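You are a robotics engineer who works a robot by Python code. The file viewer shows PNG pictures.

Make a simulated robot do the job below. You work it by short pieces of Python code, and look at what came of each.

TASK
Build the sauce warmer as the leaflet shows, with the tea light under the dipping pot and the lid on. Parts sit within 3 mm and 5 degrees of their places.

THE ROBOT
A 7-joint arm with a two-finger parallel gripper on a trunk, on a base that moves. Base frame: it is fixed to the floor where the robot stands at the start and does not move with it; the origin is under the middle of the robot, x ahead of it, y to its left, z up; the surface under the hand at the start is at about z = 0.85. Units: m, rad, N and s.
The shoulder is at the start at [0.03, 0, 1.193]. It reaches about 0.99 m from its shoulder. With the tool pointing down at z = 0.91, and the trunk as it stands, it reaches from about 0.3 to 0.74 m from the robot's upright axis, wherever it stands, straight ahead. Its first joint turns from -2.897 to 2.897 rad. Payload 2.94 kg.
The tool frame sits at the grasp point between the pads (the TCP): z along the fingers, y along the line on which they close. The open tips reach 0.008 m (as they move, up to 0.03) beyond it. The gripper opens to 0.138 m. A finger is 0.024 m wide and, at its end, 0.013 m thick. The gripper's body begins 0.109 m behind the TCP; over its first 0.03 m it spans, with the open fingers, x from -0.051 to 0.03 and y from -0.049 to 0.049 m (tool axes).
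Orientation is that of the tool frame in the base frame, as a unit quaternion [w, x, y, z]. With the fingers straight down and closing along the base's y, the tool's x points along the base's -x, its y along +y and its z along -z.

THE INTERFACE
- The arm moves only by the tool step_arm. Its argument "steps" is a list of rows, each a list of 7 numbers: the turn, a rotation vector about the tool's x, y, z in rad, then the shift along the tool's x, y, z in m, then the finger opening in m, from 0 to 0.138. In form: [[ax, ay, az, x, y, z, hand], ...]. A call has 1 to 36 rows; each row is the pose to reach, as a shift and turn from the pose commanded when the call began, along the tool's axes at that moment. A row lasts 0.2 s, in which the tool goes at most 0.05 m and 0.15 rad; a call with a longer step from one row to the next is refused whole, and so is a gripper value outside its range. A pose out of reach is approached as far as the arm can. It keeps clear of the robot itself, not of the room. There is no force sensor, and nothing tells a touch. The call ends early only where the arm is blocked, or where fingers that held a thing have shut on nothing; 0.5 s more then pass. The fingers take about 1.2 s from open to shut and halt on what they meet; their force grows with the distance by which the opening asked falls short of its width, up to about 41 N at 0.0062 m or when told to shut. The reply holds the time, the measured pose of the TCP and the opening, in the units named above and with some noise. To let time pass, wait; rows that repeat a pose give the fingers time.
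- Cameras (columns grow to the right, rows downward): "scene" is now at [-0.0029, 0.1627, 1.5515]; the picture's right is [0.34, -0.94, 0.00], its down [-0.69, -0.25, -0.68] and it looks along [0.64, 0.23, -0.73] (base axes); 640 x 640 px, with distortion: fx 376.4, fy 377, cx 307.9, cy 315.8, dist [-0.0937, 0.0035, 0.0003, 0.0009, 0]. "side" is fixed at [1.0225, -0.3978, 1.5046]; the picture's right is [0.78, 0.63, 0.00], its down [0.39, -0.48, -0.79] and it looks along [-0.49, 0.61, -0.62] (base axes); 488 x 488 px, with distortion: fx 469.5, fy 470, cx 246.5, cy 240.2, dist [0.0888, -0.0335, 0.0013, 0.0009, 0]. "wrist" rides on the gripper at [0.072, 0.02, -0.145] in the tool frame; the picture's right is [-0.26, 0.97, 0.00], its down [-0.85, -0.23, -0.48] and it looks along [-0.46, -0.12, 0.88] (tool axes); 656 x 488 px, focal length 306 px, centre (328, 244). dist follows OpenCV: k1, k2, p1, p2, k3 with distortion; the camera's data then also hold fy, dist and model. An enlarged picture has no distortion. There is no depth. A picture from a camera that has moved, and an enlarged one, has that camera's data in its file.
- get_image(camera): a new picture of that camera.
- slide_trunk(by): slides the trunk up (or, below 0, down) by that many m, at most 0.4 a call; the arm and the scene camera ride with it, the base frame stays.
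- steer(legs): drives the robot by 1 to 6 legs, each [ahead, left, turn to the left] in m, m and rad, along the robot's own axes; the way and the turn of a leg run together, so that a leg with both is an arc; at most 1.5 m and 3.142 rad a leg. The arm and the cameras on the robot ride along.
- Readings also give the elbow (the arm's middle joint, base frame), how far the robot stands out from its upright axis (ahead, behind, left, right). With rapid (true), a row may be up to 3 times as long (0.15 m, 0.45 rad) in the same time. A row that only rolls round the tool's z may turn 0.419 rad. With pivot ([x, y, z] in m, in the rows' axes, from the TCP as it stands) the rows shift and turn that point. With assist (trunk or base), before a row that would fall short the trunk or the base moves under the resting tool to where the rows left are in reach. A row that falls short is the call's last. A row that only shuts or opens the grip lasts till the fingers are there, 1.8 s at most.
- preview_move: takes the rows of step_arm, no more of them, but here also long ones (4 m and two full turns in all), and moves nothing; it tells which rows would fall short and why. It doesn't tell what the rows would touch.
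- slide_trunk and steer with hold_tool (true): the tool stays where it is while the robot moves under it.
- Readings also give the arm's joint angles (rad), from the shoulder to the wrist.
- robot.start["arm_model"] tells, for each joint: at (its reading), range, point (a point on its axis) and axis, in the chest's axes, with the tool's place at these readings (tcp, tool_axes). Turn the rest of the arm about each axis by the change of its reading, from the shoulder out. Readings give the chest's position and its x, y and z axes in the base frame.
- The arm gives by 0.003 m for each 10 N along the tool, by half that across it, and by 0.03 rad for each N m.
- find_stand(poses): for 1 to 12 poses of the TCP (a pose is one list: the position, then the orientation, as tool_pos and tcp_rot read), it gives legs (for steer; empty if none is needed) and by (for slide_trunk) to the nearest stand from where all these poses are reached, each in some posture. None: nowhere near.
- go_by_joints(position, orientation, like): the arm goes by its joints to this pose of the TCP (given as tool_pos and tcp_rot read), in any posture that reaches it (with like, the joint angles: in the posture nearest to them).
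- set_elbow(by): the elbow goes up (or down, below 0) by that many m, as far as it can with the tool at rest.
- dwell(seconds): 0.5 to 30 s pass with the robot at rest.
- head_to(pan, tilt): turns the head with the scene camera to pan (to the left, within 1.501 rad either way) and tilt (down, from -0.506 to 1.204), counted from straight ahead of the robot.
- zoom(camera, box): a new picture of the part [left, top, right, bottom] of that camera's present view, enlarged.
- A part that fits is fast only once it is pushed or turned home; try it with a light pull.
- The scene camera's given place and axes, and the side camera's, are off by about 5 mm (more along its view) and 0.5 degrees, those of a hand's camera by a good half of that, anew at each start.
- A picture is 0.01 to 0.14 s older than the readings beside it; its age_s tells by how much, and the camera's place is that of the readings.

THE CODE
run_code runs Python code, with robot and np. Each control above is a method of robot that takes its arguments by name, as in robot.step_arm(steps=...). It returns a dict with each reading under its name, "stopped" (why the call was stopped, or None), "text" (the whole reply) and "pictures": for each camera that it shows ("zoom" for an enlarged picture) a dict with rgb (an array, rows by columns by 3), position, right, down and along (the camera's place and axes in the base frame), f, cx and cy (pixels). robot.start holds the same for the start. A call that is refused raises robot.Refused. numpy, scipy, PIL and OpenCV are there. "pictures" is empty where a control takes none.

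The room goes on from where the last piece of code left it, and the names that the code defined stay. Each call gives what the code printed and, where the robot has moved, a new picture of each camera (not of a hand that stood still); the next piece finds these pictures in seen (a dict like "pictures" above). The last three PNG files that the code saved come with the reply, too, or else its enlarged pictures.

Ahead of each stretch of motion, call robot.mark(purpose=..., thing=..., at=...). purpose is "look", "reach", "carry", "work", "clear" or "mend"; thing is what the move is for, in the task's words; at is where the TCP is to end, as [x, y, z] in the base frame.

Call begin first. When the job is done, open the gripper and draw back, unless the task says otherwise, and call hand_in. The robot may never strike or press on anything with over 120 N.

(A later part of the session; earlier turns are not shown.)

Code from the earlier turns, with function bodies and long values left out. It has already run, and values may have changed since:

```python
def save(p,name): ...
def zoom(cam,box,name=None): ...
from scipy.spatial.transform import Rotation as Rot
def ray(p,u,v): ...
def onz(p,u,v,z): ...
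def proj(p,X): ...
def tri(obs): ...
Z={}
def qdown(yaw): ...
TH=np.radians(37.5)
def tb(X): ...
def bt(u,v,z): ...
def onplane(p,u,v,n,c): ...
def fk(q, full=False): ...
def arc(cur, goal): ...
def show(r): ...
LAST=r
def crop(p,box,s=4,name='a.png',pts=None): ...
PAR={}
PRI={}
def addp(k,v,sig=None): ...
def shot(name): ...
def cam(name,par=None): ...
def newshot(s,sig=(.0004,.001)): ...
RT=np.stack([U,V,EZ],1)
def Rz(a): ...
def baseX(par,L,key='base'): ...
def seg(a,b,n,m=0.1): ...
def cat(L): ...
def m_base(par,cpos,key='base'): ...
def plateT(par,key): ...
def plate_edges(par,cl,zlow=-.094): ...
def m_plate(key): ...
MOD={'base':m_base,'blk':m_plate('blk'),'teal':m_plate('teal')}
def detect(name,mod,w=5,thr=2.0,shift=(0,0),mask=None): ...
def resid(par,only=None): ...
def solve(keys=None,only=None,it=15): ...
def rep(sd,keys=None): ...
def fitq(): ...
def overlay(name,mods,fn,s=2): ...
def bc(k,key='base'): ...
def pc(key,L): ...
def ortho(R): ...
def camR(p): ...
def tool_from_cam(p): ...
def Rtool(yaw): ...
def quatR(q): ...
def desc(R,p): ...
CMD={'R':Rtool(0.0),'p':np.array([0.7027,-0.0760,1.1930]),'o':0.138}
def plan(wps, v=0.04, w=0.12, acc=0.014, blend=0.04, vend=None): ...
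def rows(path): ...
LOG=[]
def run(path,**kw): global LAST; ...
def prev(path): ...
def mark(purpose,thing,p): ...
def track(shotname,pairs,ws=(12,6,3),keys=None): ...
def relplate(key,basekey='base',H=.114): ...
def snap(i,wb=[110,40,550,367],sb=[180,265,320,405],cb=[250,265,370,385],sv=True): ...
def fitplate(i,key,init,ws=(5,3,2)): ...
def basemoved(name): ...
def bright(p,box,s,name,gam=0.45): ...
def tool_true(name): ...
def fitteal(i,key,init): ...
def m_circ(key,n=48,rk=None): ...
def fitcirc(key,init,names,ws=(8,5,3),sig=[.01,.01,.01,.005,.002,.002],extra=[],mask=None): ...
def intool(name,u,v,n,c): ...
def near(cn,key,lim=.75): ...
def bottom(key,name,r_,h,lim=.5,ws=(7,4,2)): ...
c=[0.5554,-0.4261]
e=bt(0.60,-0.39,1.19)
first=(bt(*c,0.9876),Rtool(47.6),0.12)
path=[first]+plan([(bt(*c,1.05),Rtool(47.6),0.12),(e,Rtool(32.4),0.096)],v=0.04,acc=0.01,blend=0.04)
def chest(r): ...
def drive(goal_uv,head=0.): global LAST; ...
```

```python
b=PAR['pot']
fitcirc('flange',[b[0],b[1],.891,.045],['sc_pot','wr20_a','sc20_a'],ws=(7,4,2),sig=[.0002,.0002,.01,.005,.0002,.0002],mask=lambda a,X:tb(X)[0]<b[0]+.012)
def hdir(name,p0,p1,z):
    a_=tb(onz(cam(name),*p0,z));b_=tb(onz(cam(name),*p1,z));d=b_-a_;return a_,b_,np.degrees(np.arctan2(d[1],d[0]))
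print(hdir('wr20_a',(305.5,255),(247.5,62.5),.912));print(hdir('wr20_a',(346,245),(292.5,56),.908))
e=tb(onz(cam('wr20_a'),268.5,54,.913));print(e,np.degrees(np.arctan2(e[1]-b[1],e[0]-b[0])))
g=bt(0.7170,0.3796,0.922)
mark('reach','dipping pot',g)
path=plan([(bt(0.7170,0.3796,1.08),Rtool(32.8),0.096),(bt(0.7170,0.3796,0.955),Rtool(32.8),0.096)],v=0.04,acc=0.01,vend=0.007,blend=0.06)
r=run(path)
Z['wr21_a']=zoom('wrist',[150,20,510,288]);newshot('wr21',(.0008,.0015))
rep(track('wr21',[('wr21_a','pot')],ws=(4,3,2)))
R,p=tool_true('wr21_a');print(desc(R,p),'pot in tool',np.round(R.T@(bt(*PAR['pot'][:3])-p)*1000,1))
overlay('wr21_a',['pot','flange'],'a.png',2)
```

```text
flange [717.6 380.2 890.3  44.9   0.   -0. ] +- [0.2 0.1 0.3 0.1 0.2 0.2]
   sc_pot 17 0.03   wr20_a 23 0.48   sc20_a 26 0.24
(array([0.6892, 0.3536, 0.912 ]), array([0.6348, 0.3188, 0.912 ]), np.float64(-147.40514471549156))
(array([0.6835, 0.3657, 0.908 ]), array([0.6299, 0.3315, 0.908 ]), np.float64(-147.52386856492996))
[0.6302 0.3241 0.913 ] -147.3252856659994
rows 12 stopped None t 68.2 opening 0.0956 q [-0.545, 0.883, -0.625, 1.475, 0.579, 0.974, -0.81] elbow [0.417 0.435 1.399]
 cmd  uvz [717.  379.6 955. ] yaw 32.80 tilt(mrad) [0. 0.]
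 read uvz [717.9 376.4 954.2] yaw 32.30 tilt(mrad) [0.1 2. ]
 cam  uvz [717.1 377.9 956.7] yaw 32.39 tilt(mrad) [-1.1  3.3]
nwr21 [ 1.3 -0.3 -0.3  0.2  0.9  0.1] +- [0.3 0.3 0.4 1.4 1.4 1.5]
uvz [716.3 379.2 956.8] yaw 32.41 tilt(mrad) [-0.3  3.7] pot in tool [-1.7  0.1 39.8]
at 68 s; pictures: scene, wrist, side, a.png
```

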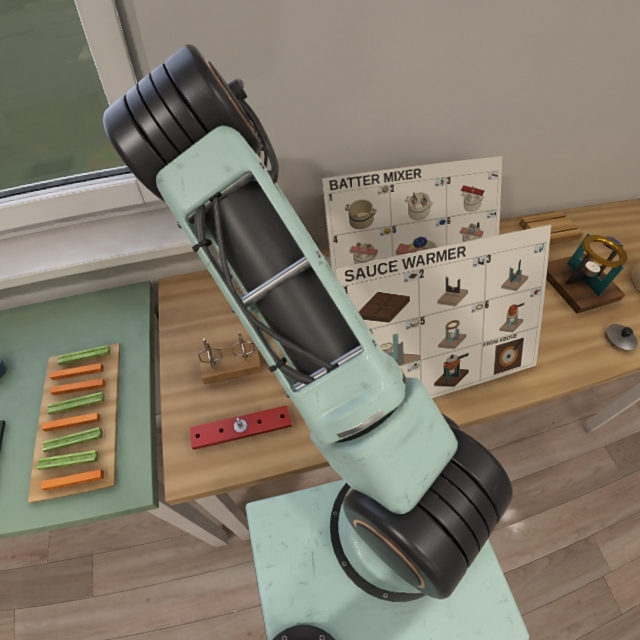

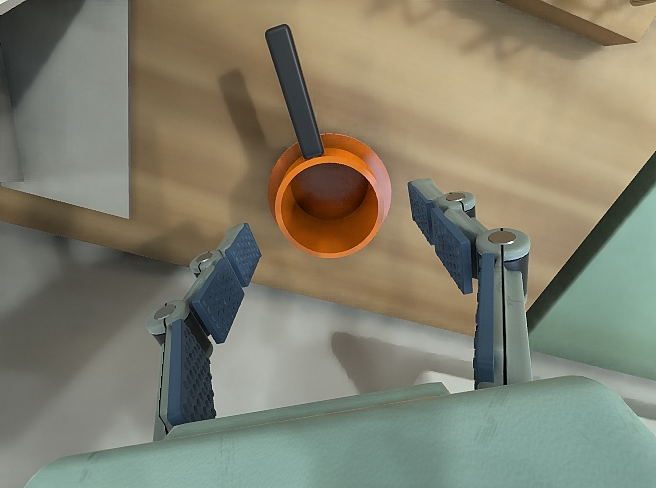

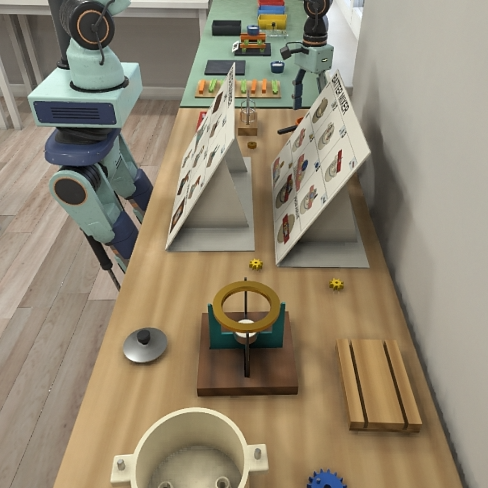

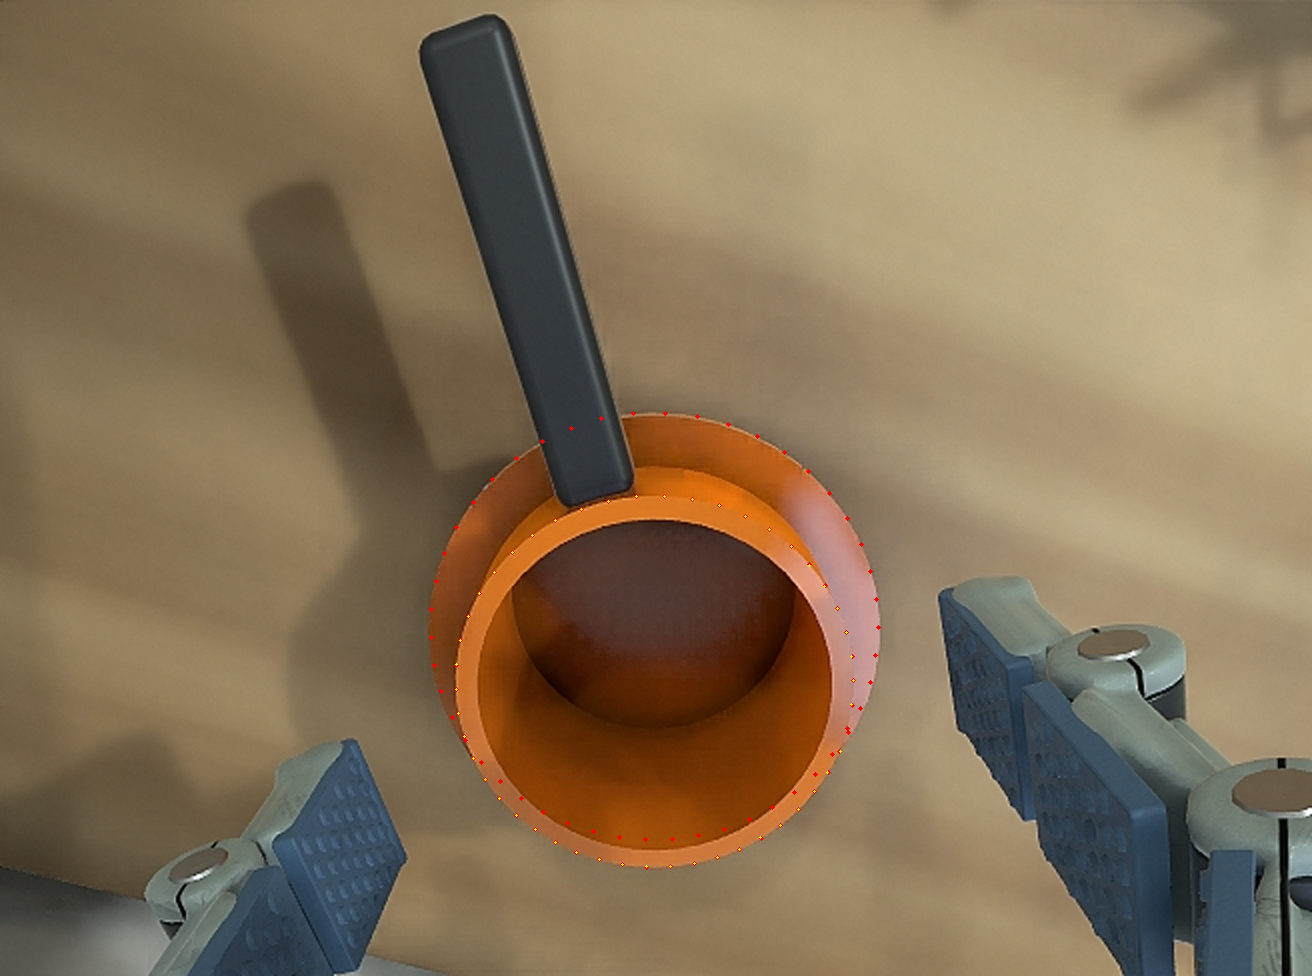

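```python
g=bt(0.7177,0.3795,0.920)
mark('reach','dipping pot',g)
path=plan([(g,Rtool(32.9),0.088)],v=0.02,acc=0.01,vend=0.005)
path.append((g,Rtool(32.9),0.064))
r=run(path)
assert 0.067<r['opening']<0.075
e=bt(0.625,0.36,1.235)
mark('carry','dipping pot',bt(0.555,-0.425,1.008))
path=plan([(bt(0.7177,0.3795,0.97),Rtool(32.9),0.064),(bt(0.70,0.385,1.20),Rtool(110),0.064),(e,Rtool(137.6),0.064)],v=0.035,acc=0.008,blend=[0.02,0.05])
print(robot.preview_move(steps=rows(path))['text'])
r=run(path)
Z['wr22_a']=zoom('wrist',[130,0,530,298],'a.png')
```

```text
rows 6 stopped None t 70.6 opening 0.0721 q [-0.522, 0.937, -0.586, 1.478, 0.599, 0.911, -0.829] elbow [0.432 0.436 1.386]
 cmd  uvz [717.7 379.5 920. ] yaw 32.90 tilt(mrad) [0. 0.]
 read uvz [716.8 378.3 919.6] yaw 32.80 tilt(mrad) [0.2 4. ]
 cam  uvz [717.4 378.6 919.9] yaw 32.77 tilt(mrad) [0.2 2.2]
every row is in reach
rows 21 stopped None t 75.2 opening 0.0721 q [-0.424, 0.274, -0.367, 1.482, 0.099, 1.401, -2.351] elbow [0.278 0.338 1.532]
 cmd  uvz [ 625.  360. 1235.] yaw 137.60 tilt(mrad) [0. 0.]
 read uvz [ 626.1  357.9 1235.5] yaw 137.23 tilt(mrad) [-1.3 -1.5]
 cam  uvz [ 625.4  360.2 1237.2] yaw 137.15 tilt(mrad) [-1.  -1.5]
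at 75 s; pictures: scene, wrist, side, a.png
```

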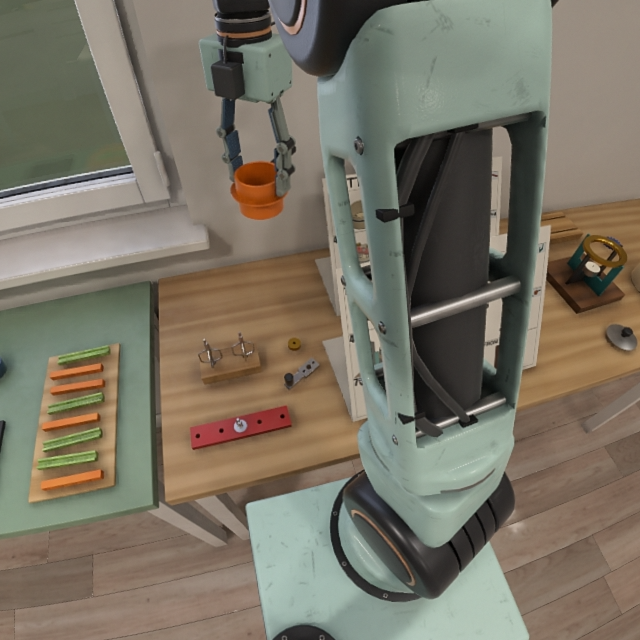

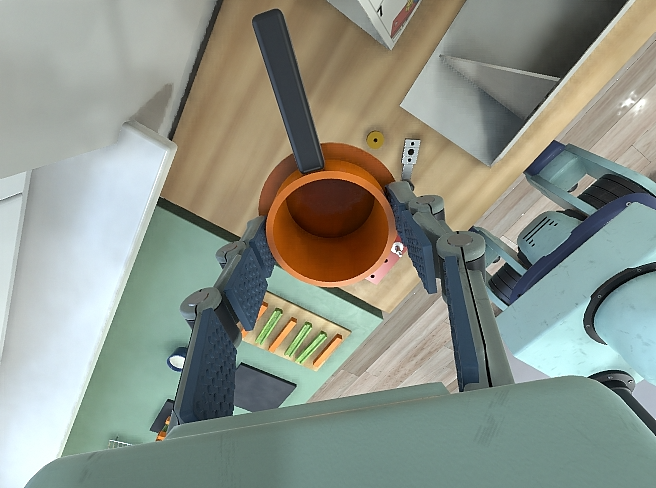

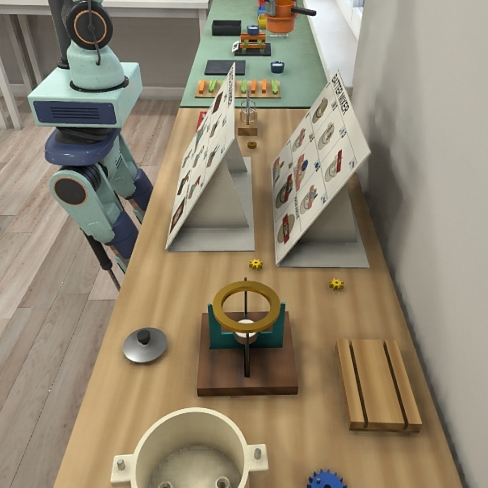

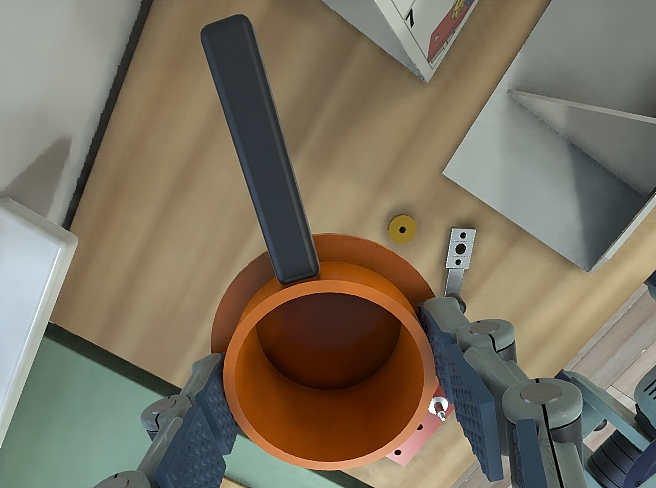

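```python
mark('carry','dipping pot',bt(0.555,-0.425,1.235))
drive([0.052,-0.483],head=np.radians(-0.45))
Z['wr23_a']=zoom('wrist',[130,0,530,298],'a.png');Z['si_h23']=zoom('side',[190,160,330,300],'b.png');Z['sc23_a']=zoom('scene',[205,130,315,240],'c.png')
```

```text
leg [-0.064 -0.783  0.001] from [0.1228 0.2996 1.1939]
None
time_s: 82.6
tool_pos: [0.7031, -0.0038, 1.2346]
tcp_rot: [0.0, 0.999, -0.043, 0.0]
opening: 0.0721
joint angles: [-0.422, 0.276, -0.367, 1.482, 0.099, 1.401, -2.358]
elbow: [0.4368, -0.2308, 1.5339]
trunk travel left (down, up): [-0.414, 0.039]
robot x, y, heading: [0.3399, -0.358, 0.65]
stands out: [0.563, 0.283, 0.283, 0.283]
chest position: [0.3407, -0.3569, 1.1931]
chest axes: [[0.7989, 0.6015, 0.0], [-0.6015, 0.7989, -0.0002], [-0.0001, 0.0002, 1.0]]
head pan, tilt: [-0.248, 0.918]
stand [ 0.053  -0.4906  1.1931] -0.5235344585110823
 cmd uvz [ 555.3 -430.7 1235. ] yaw 137.56 tilt(mrad) [0. 0.]
 cam uvz [ 555.7 -430.7 1235.4] yaw 137.67 tilt(mrad) [-1.5 -0. ]
at 83 s; pictures: scene, wrist, side, a.png, b.png, c.png
```

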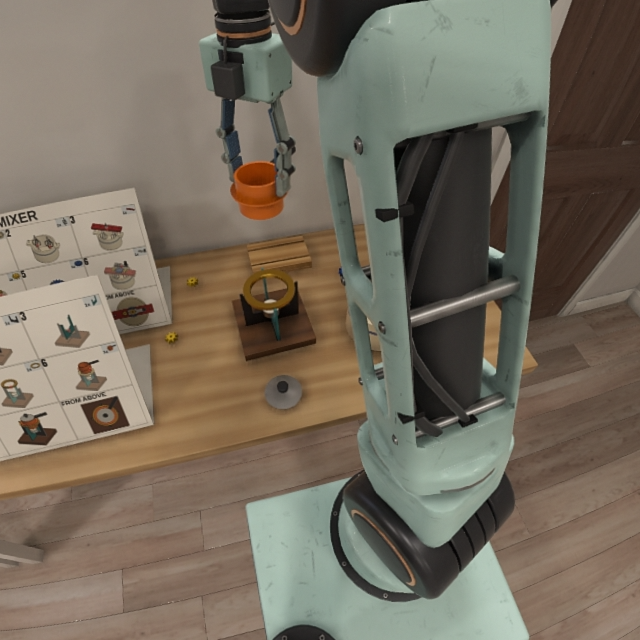

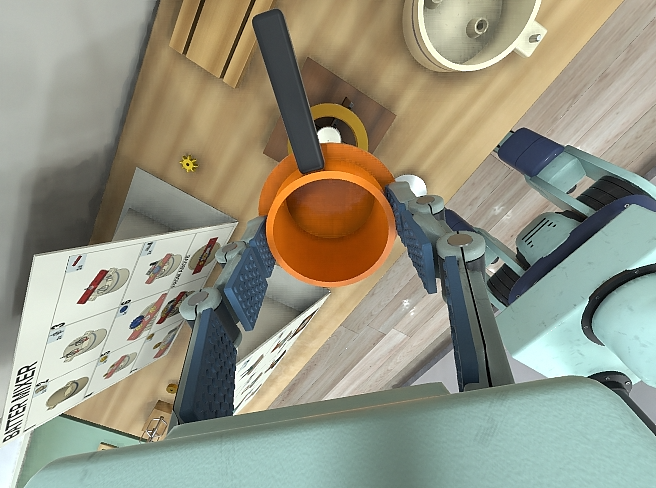

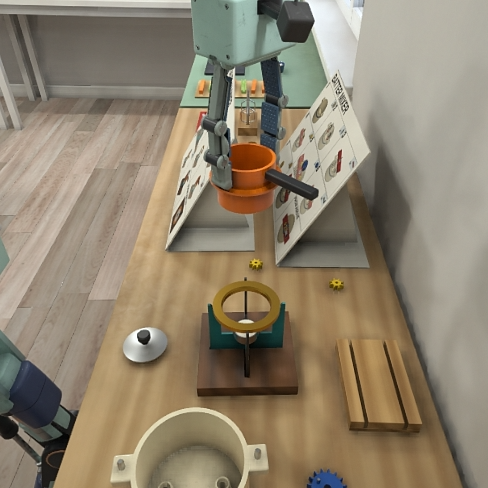

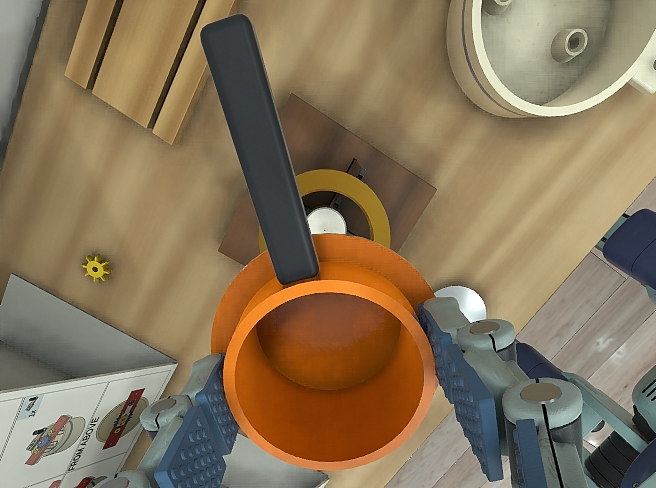

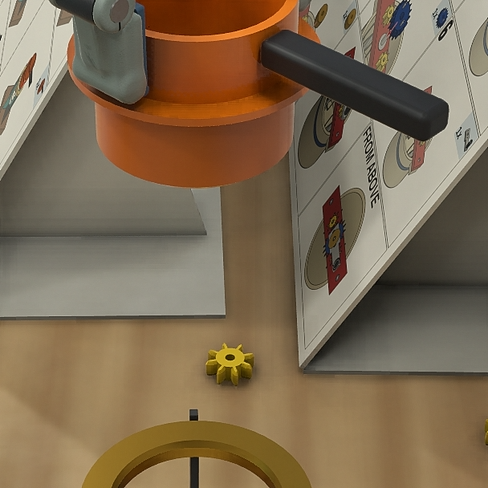

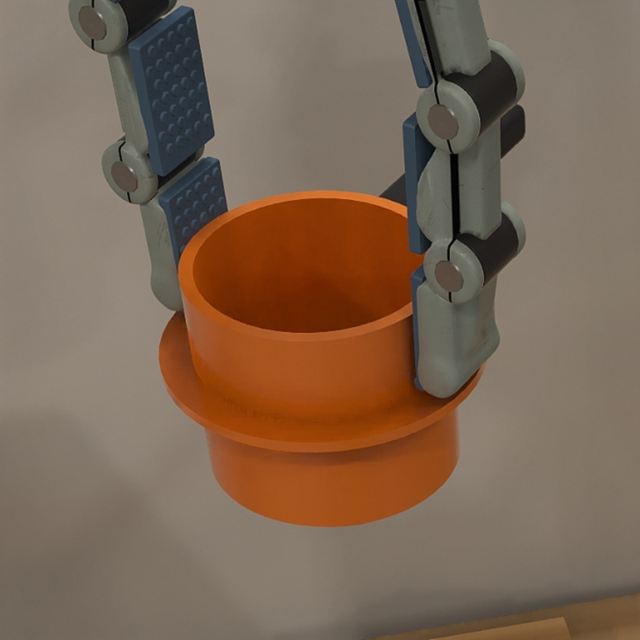

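```python
Z['si_h23']=zoom('side',[195,115,325,245]);Z['sc23_b']=zoom('scene',[215,255,330,370])
newshot('wr23',(.0008,.0015));newshot('sc23',(.0008,.0015))
rep(track('wr23',[('wr23_a','base'),('wr23_a','ringF')],ws=(4,3,2)));rep(track('sc23',[('sc23_b','base'),('sc23_b','ringF')],ws=(8,4,2)))
addp('potdim',[.0359,.045,.0268,.0359,.064],[.0003,.0005,.001,.001,.002])
def m_pot(key):
    def f(par,cpos):
        b=par[key];d=par['potdim'];R=RT@Rot.from_rotvec([b[3],b[4],0]).as_matrix()
        cl=RT.T@(cpos-bt(*PRI[key][0][:3]));a0=np.arctan2(cl[1],cl[0]);far=np.hypot(cl[0],cl[1])>.15
        L=[(d[0],0,np.arange(48)*np.pi/24),(d[1],-d[2],a0+np.linspace(-1.7,1.7,24))]
        if far: L.append((d[3],-d[4],a0+np.linspace(-1.3,1.3,16)))
        X=np.concatenate([np.stack([r_*np.cos(a),r_*np.sin(a),0*a+z],1) for r_,z,a in L]);T=np.concatenate([np.stack([-np.sin(a),np.cos(a),0*a],1) for r_,z,a in L])
        return X@R.T+bt(*b[:3]),T@R.T
    return f
def fitpot(key,init,names,extra=[],ws=(6,3,2)):
    addp(key,list(init)+[0,0],[.004,.004,.004,.05,.05]);MOD[key]=m_pot(key)
    rep(track('x',[(n,key) for n in names],ws=ws,keys=[key]+extra))
R,p=tool_true('wr23_a');print(desc(R,p))
fitpot('pot23',tb(p+R@[-.0005,.0007,.004]),['wr23_a','si_h23','sc23_a'],['potdim','nwr23','nsc23'],ws=(8,5,3,2))
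R,p=tool_true('wr23_a');pl=R.T@(bt(*PAR['pot23'][:3])-p);print(desc(R,p),pl)
overlay('wr23_a',['pot23'],'a.png',1);overlay('si_h23',['pot23'],'b.png',2);overlay('sc23_a',['pot23'],'c.png',1)
```

```text
nwr23 [-0.8  0.7  0.4 -1.7 -1.2 -0.5] +- [0.5 0.6 0.7 1.1 1.2 1.4]
nsc23 [ 0.1  0.3  0.5 -0.2  0.3  0.1] +- [0.6 0.6 0.6 0.8 0.8 1.1]
uvz [ 555.9 -429.2 1235.5] yaw 137.66 tilt(mrad) [ 0.6 -0.2]
pot23 [ 555.  -428.8 1230.3    3.5    2.7] +- [0.1 0.4 0.2 2.7 2.7]
potdim [36.  45.  27.  35.8 58.3] +- [0.1 0.2 0.2 0.3 0.3]
nwr23 [-1.4  0.2  0.4 -2.5 -0.5  0.1] +- [0.4 0.4 0.4 1.  1.1 1.3]
nsc23 [ 0.1  0.4  0.2 -1.   0.2  0. ] +- [0.6 0.6 0.7 1.  1.1 1.4]
uvz [ 556.6 -429.3 1235.3] yaw 137.65 tilt(mrad) [0.8 1. ] [-0.0015  0.0007  0.005 ]
at 83 s; pictures: a.png, b.png, c.png
```

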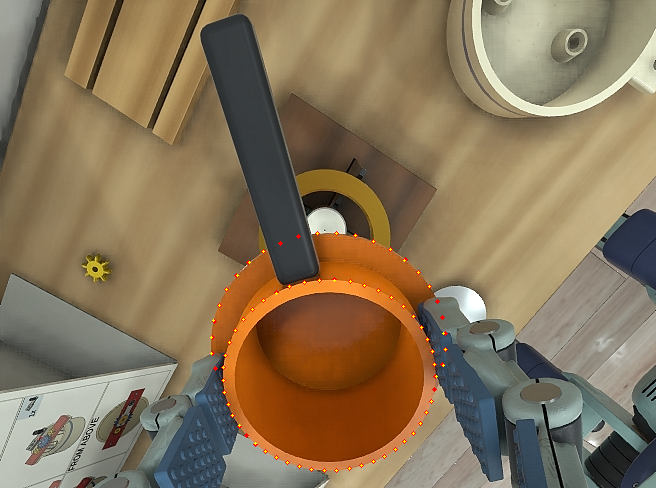

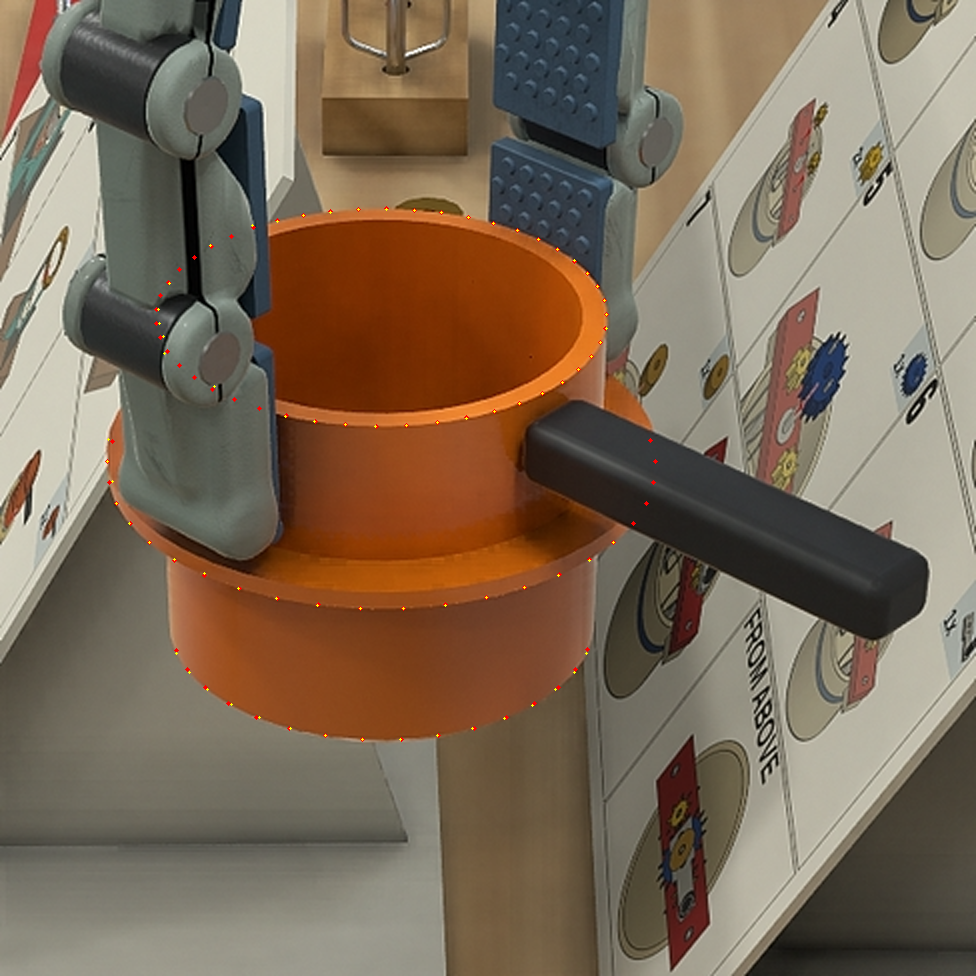

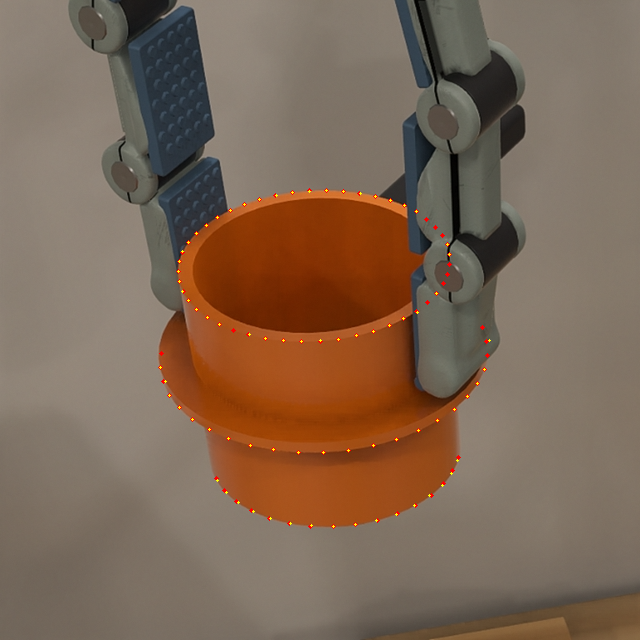

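```python
c=[0.5553,-0.4269]
mark('carry','dipping pot',bt(*c,1.007))
path=plan([(bt(*c,1.12),Rtool(137.7),0.064),(bt(*c,1.049),Rtool(137.7),0.064)],v=0.035,acc=0.008,vend=0.005,blend=0.03)
r=run(path)
snap(24,wb=[130,0,530,298],sb=[180,235,320,375],cb=[210,240,340,370],sv=False)
track('wr24',[('wr24_a','base')],ws=(6,3,2));track('sc24',[('sc24_a','base')],ws=(8,4,2))
R,p=tool_true('wr24_a');print(desc(R,p),tb(p+R@pl))
fitpot('pot24',tb(p+R@pl),['wr24_a','si_h24','sc24_a'],['nwr24','nsc24'],ws=(5,3,2))
overlay('wr24_a',['pot24','base'],'a.png',1);overlay('si_h24',['pot24','ringF'],'b.png',2);overlay('sc24_a',['pot24','ringF'],'c.png',1)
```

```text
rows 11 stopped None t 85.0 opening 0.0721 q [-0.401, 0.443, -0.326, 1.806, 0.175, 0.92, -2.414] elbow [ 0.259 -0.429  1.506]
 cmd  uvz [ 555.3 -426.9 1049. ] yaw 137.70 tilt(mrad) [0. 0.]
 read uvz [ 555.8 -427.8 1049. ] yaw 137.57 tilt(mrad) [0. 0.]
 cam  uvz [ 556.5 -427.5 1049.8] yaw 137.55 tilt(mrad) [0.  0.7]
uvz [ 555.6 -426.2 1049.5] yaw 137.56 tilt(mrad) [1.3 1.5] [ 0.554  -0.4257  1.0445]
pot24 [ 554.2 -425.9 1044.1    4.2    3. ] +- [0.1 0.2 0.2 3.6 3.6]
nwr24 [-0.   0.5  1.3 -2.3  0.3  0. ] +- [0.3 0.3 0.3 1.  1.1 1.3]
nsc24 [ 0.2  0.3  0.7 -0.2  0.   0.2] +- [0.6 0.6 0.6 0.8 0.8 1.2]
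at 85 s; pictures: scene, wrist, side, a.png, b.png, c.png
```

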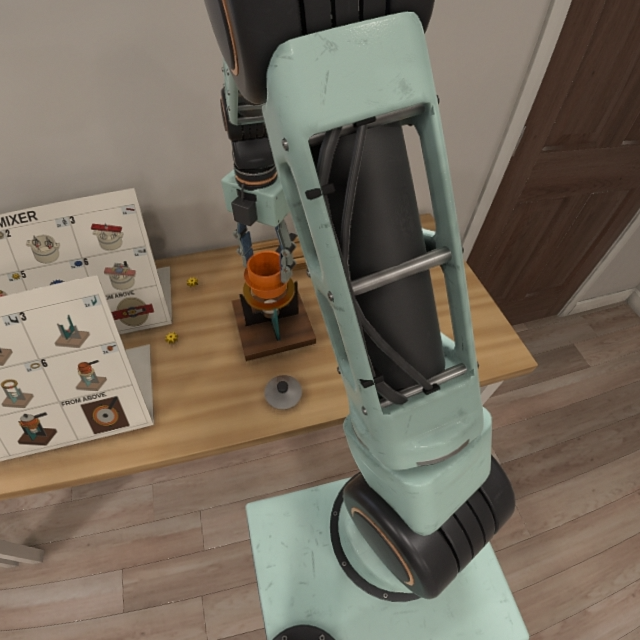

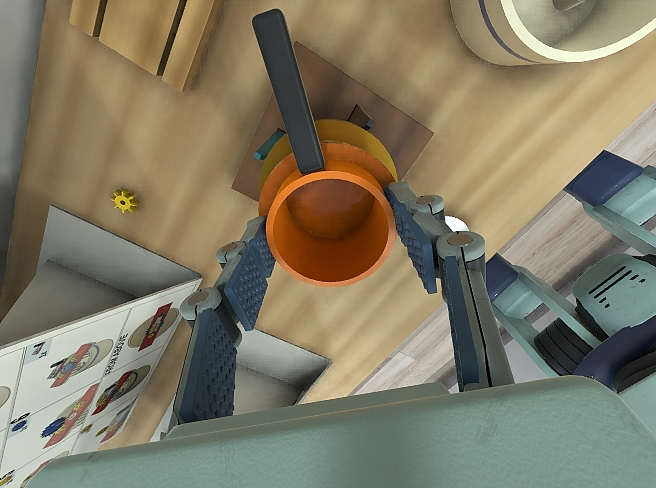

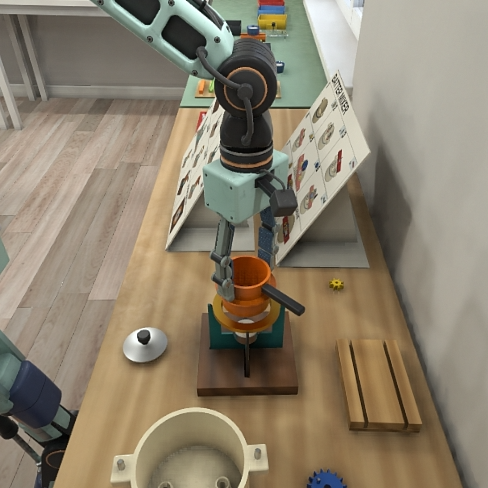

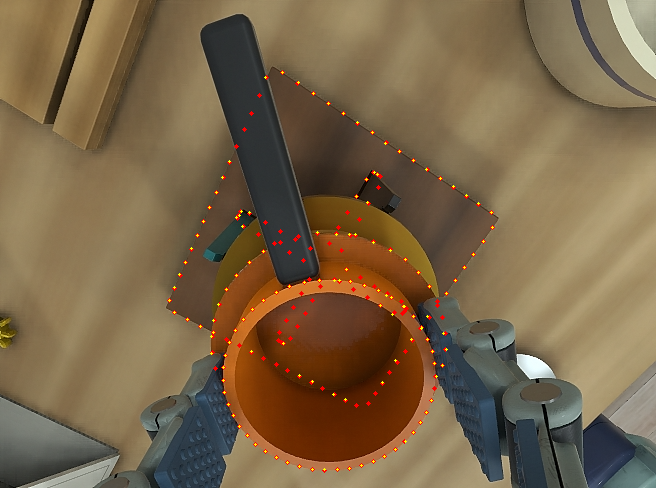

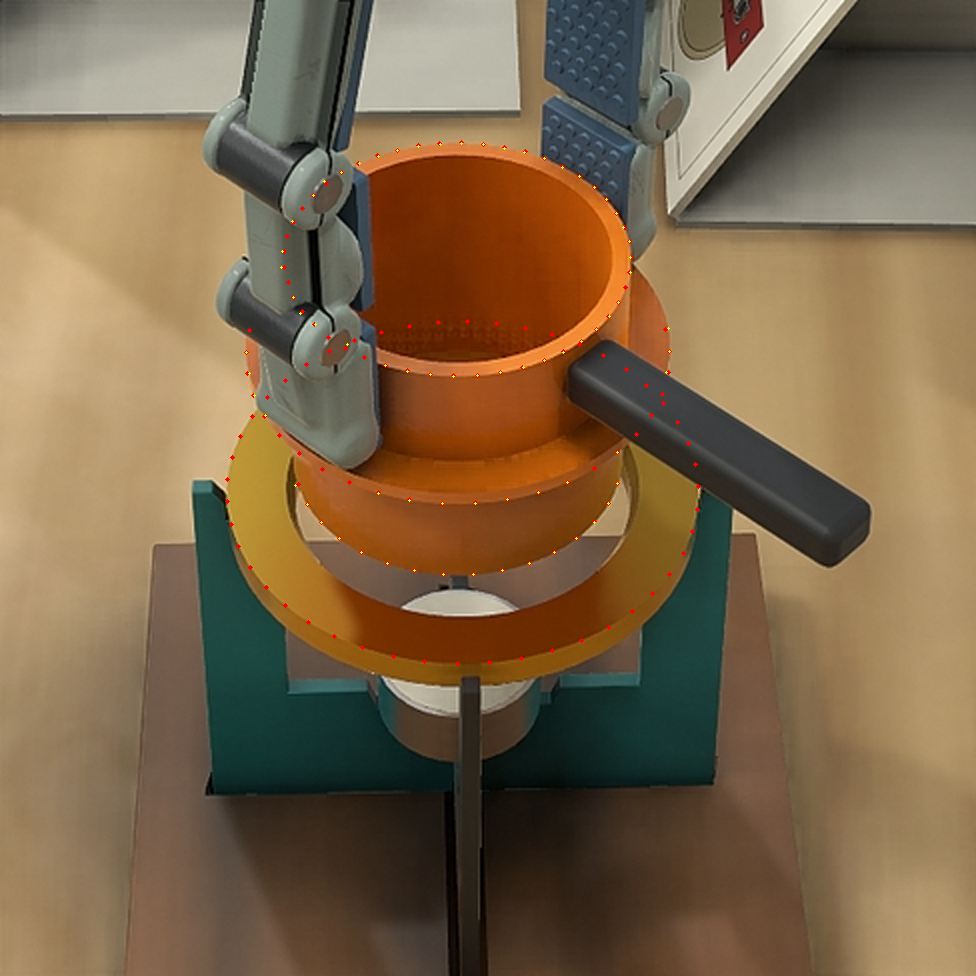

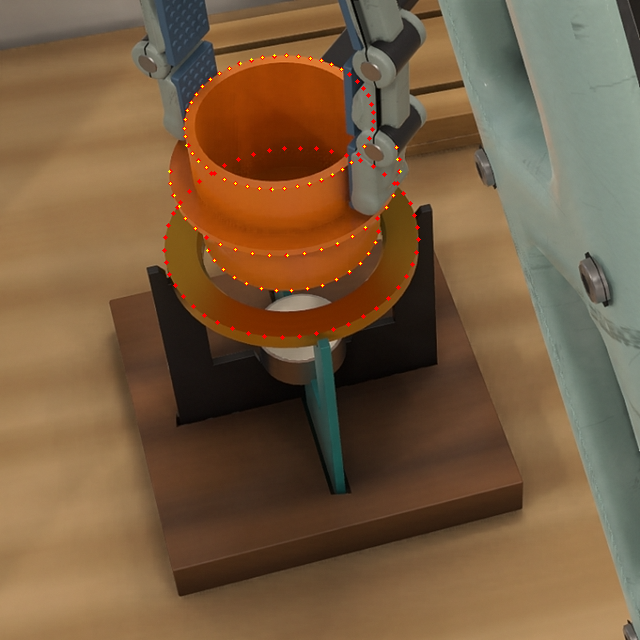

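```python
c=[0.5560,-0.4262]
mark('carry','dipping pot',bt(*c,1.0068))
path=plan([(bt(*c,1.045),Rtool(137.8),0.064),(bt(*c,1.0068),Rtool(137.8),0.064)],v=0.007,acc=0.004,vend=0.002,blend=0.001)
r=run(path)
snap(25,wb=[130,0,530,298],sb=[180,235,320,375],cb=[210,240,340,370],sv=False)
track('wr25',[('wr25_a','base')],ws=(6,3,2));track('sc25',[('sc25_a','base')],ws=(8,4,2))
R,p=tool_true('wr25_a');print(desc(R,p),tb(p+R@pl))
fitpot('pot25',tb(p+R@pl),['wr25_a','si_h25','sc25_a'],['nwr25','nsc25'],ws=(5,3,2))
overlay('wr25_a',['pot25','base'],'a.png',1);overlay('si_h25',['pot25','ringF'],'b.png',2);overlay('sc25_a',['pot25','ringF'],'c.png',1)
```

```text
rows 9 stopped None t 87.0 opening 0.0721 q [-0.379, 0.508, -0.298, 1.841, 0.195, 0.82, -2.428] elbow [ 0.277 -0.43   1.492]
 cmd  uvz [ 556.  -426.2 1006.8] yaw 137.80 tilt(mrad) [0. 0.]
 read uvz [ 554.8 -427.1 1007.1] yaw 137.57 tilt(mrad) [0. 0.]
 cam  uvz [ 555.3 -425.7 1008.9] yaw 137.59 tilt(mrad) [ 0.7 -1.8]
uvz [ 555.  -425.1 1008.2] yaw 137.59 tilt(mrad) [ 1.  -1.6] [ 0.5535 -0.4246  1.0031]
pot25 [ 553.9 -424.8 1003.     5.4    1.4] +- [0.1 0.2 0.2 4.2 4.1]
nwr25 [-0.4 -0.4  1.  -1.4  0.5  0.3] +- [0.3 0.3 0.3 1.1 1.2 1.3]
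nsc25 [ 0.2  0.3  0.5 -0.2  0.2  0.1] +- [0.6 0.6 0.6 0.8 0.8 1.2]
at 87 s; pictures: scene, wrist, side, a.png, b.png, c.png
```

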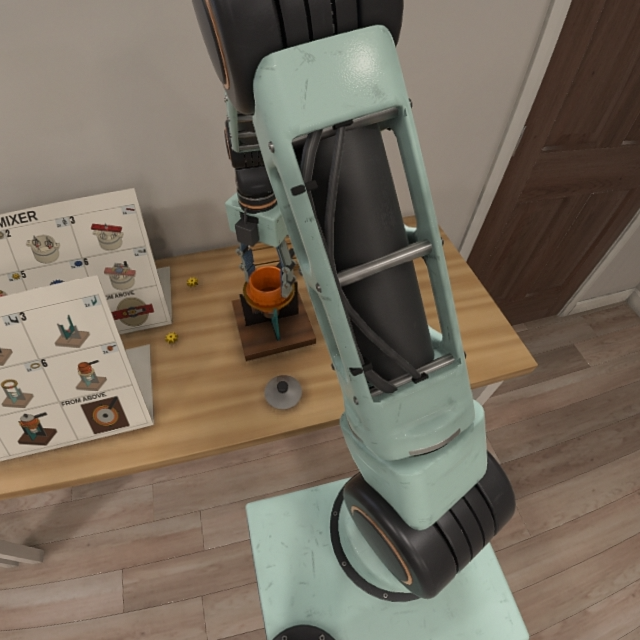

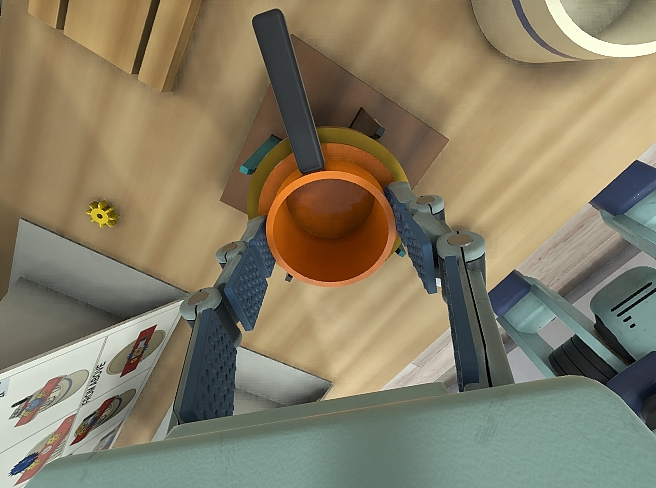

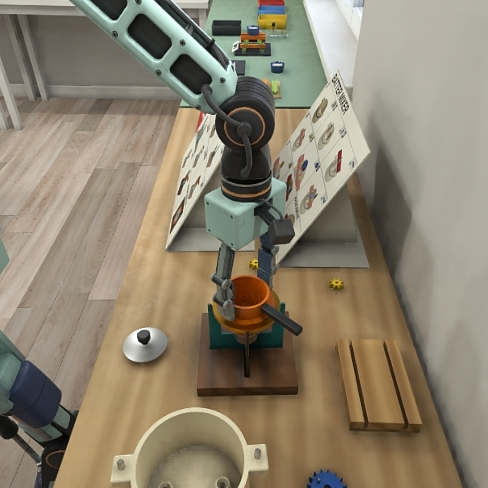

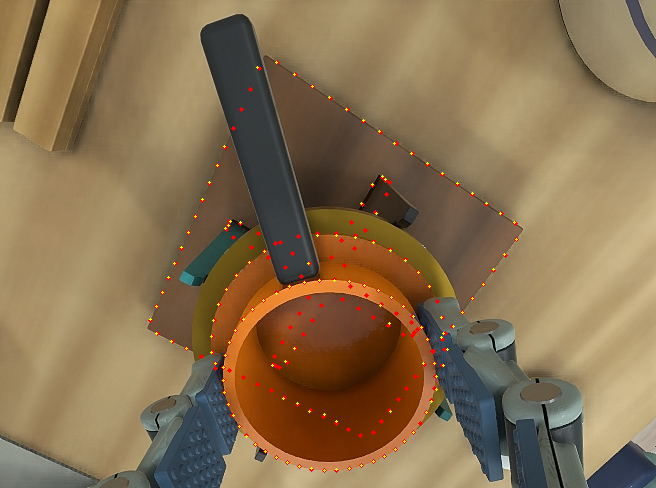

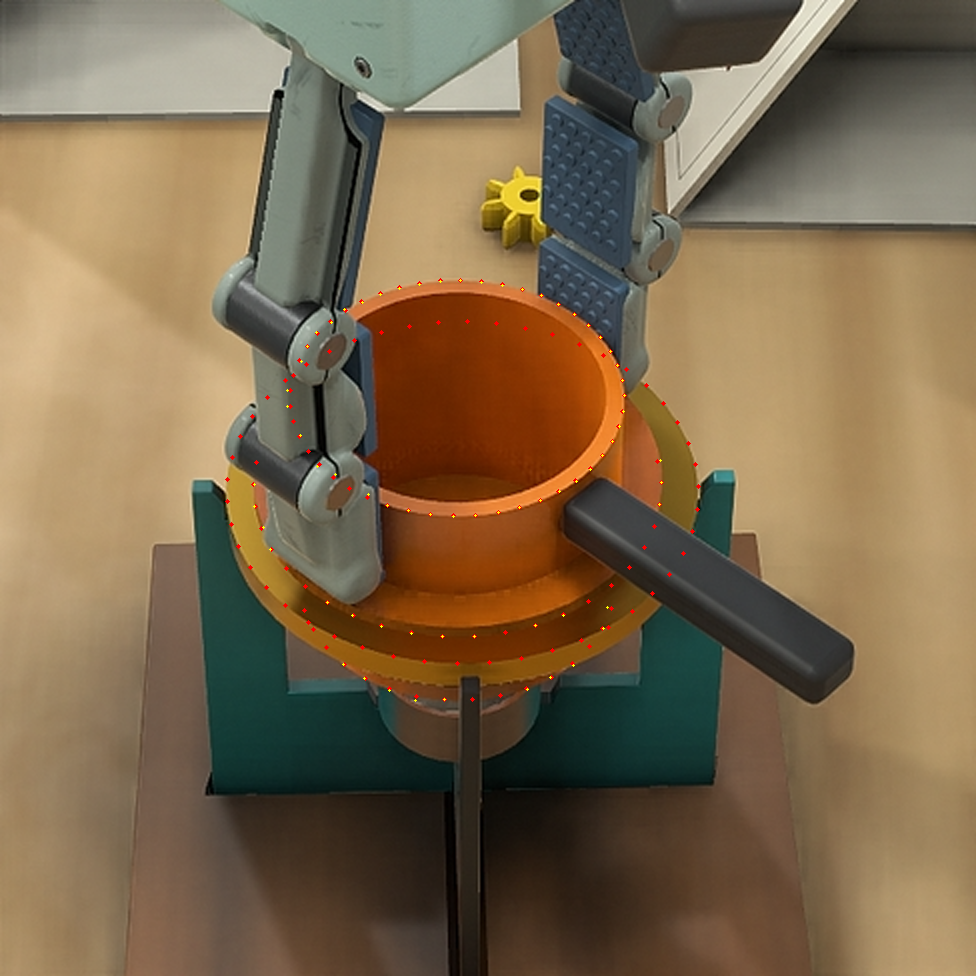

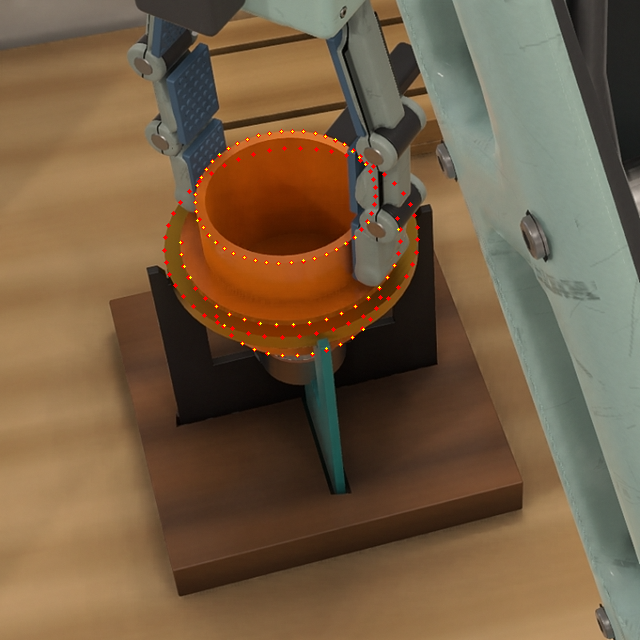

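```python
e=bt(0.5562,-0.4262,1.0072)
mark('clear','dipping pot',e)
r=run([(e,Rtool(137.8),0.09)])
c=[0.3826,-0.4125]
mark('reach','lid of the dipping pot',bt(*c,0.900))
path=plan([(bt(0.5562,-0.4262,1.04),Rtool(137.8),0.09),(bt(0.5562,-0.4262,1.07),Rtool(137.8),0.09),(bt(0.44,-0.417,1.065),Rtool(137.8),0.06),(bt(*c,1.01),Rtool(137.8),0.046),(bt(*c,0.925),Rtool(137.8),0.044)],v=0.035,acc=0.01,vend=0.007,blend=[0.005,0.015,0.04,0.04])
print(robot.preview_move(steps=rows(path+[(bt(*c,0.9),Rtool(137.8),0.04)]))['text'])
r=run(path)
Z['wr26_a']=zoom('wrist',[190,100,470,308]);Z['si_h26']=zoom('side',[95,280,205,390]);Z['si_b26']=zoom('side',[190,260,315,385]);newshot('wr26',(.0008,.0015))
rep(track('wr26',[('wr26_a','lid')],ws=(7,3,2)))
R,p=tool_true('wr26_a');print(desc(R,p),'lid in tool',np.round(R.T@(bt(*PAR['lid'][:3])-p)*1000,1))
overlay('wr26_a',['lid'],'a.png',1);overlay('si_h26',['lid'],'b.png',1);overlay('si_b26',['pot25','ringF'],'c.png',2)
```

```text
rows 1 stopped None t 87.8 opening 0.0899 q [-0.379, 0.51, -0.298, 1.838, 0.195, 0.822, -2.428] elbow [ 0.276 -0.425  1.494]
 cmd  uvz [ 556.2 -426.2 1007.2] yaw 137.80 tilt(mrad) [0. 0.]
 read uvz [ 555.2 -427.  1007.7] yaw 137.57 tilt(mrad) [-1.3 -1.5]
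 cam  uvz [ 556.8 -427.  1006.2] yaw 137.61 tilt(mrad) [-1.2 -2.8]
every row is in reach
rows 14 stopped None t 91.0 opening 0.0453 q [-0.449, 0.384, -0.204, 2.435, 0.236, 0.339, -2.381] elbow [ 0.233 -0.429  1.515]
 cmd  uvz [ 382.6 -412.5  925. ] yaw 137.80 tilt(mrad) [0. 0.]
 read uvz [ 382.5 -413.9  923.8] yaw 137.91 tilt(mrad) [0. 0.]
 cam  uvz [ 381.8 -413.3  925.7] yaw 137.89 tilt(mrad) [1.7 1.5]
nwr26 [-1.1  0.4  0.7 -0.3 -0.8 -0.1] +- [0.3 0.3 0.4 1.4 1.4 1.5]
uvz [ 382.4 -412.   925.3] yaw 137.87 tilt(mrad) [2.3 1. ] lid in tool [-1.   0.  63.6]
at 91 s; pictures: scene, wrist, side, a.png, b.png, c.png
```

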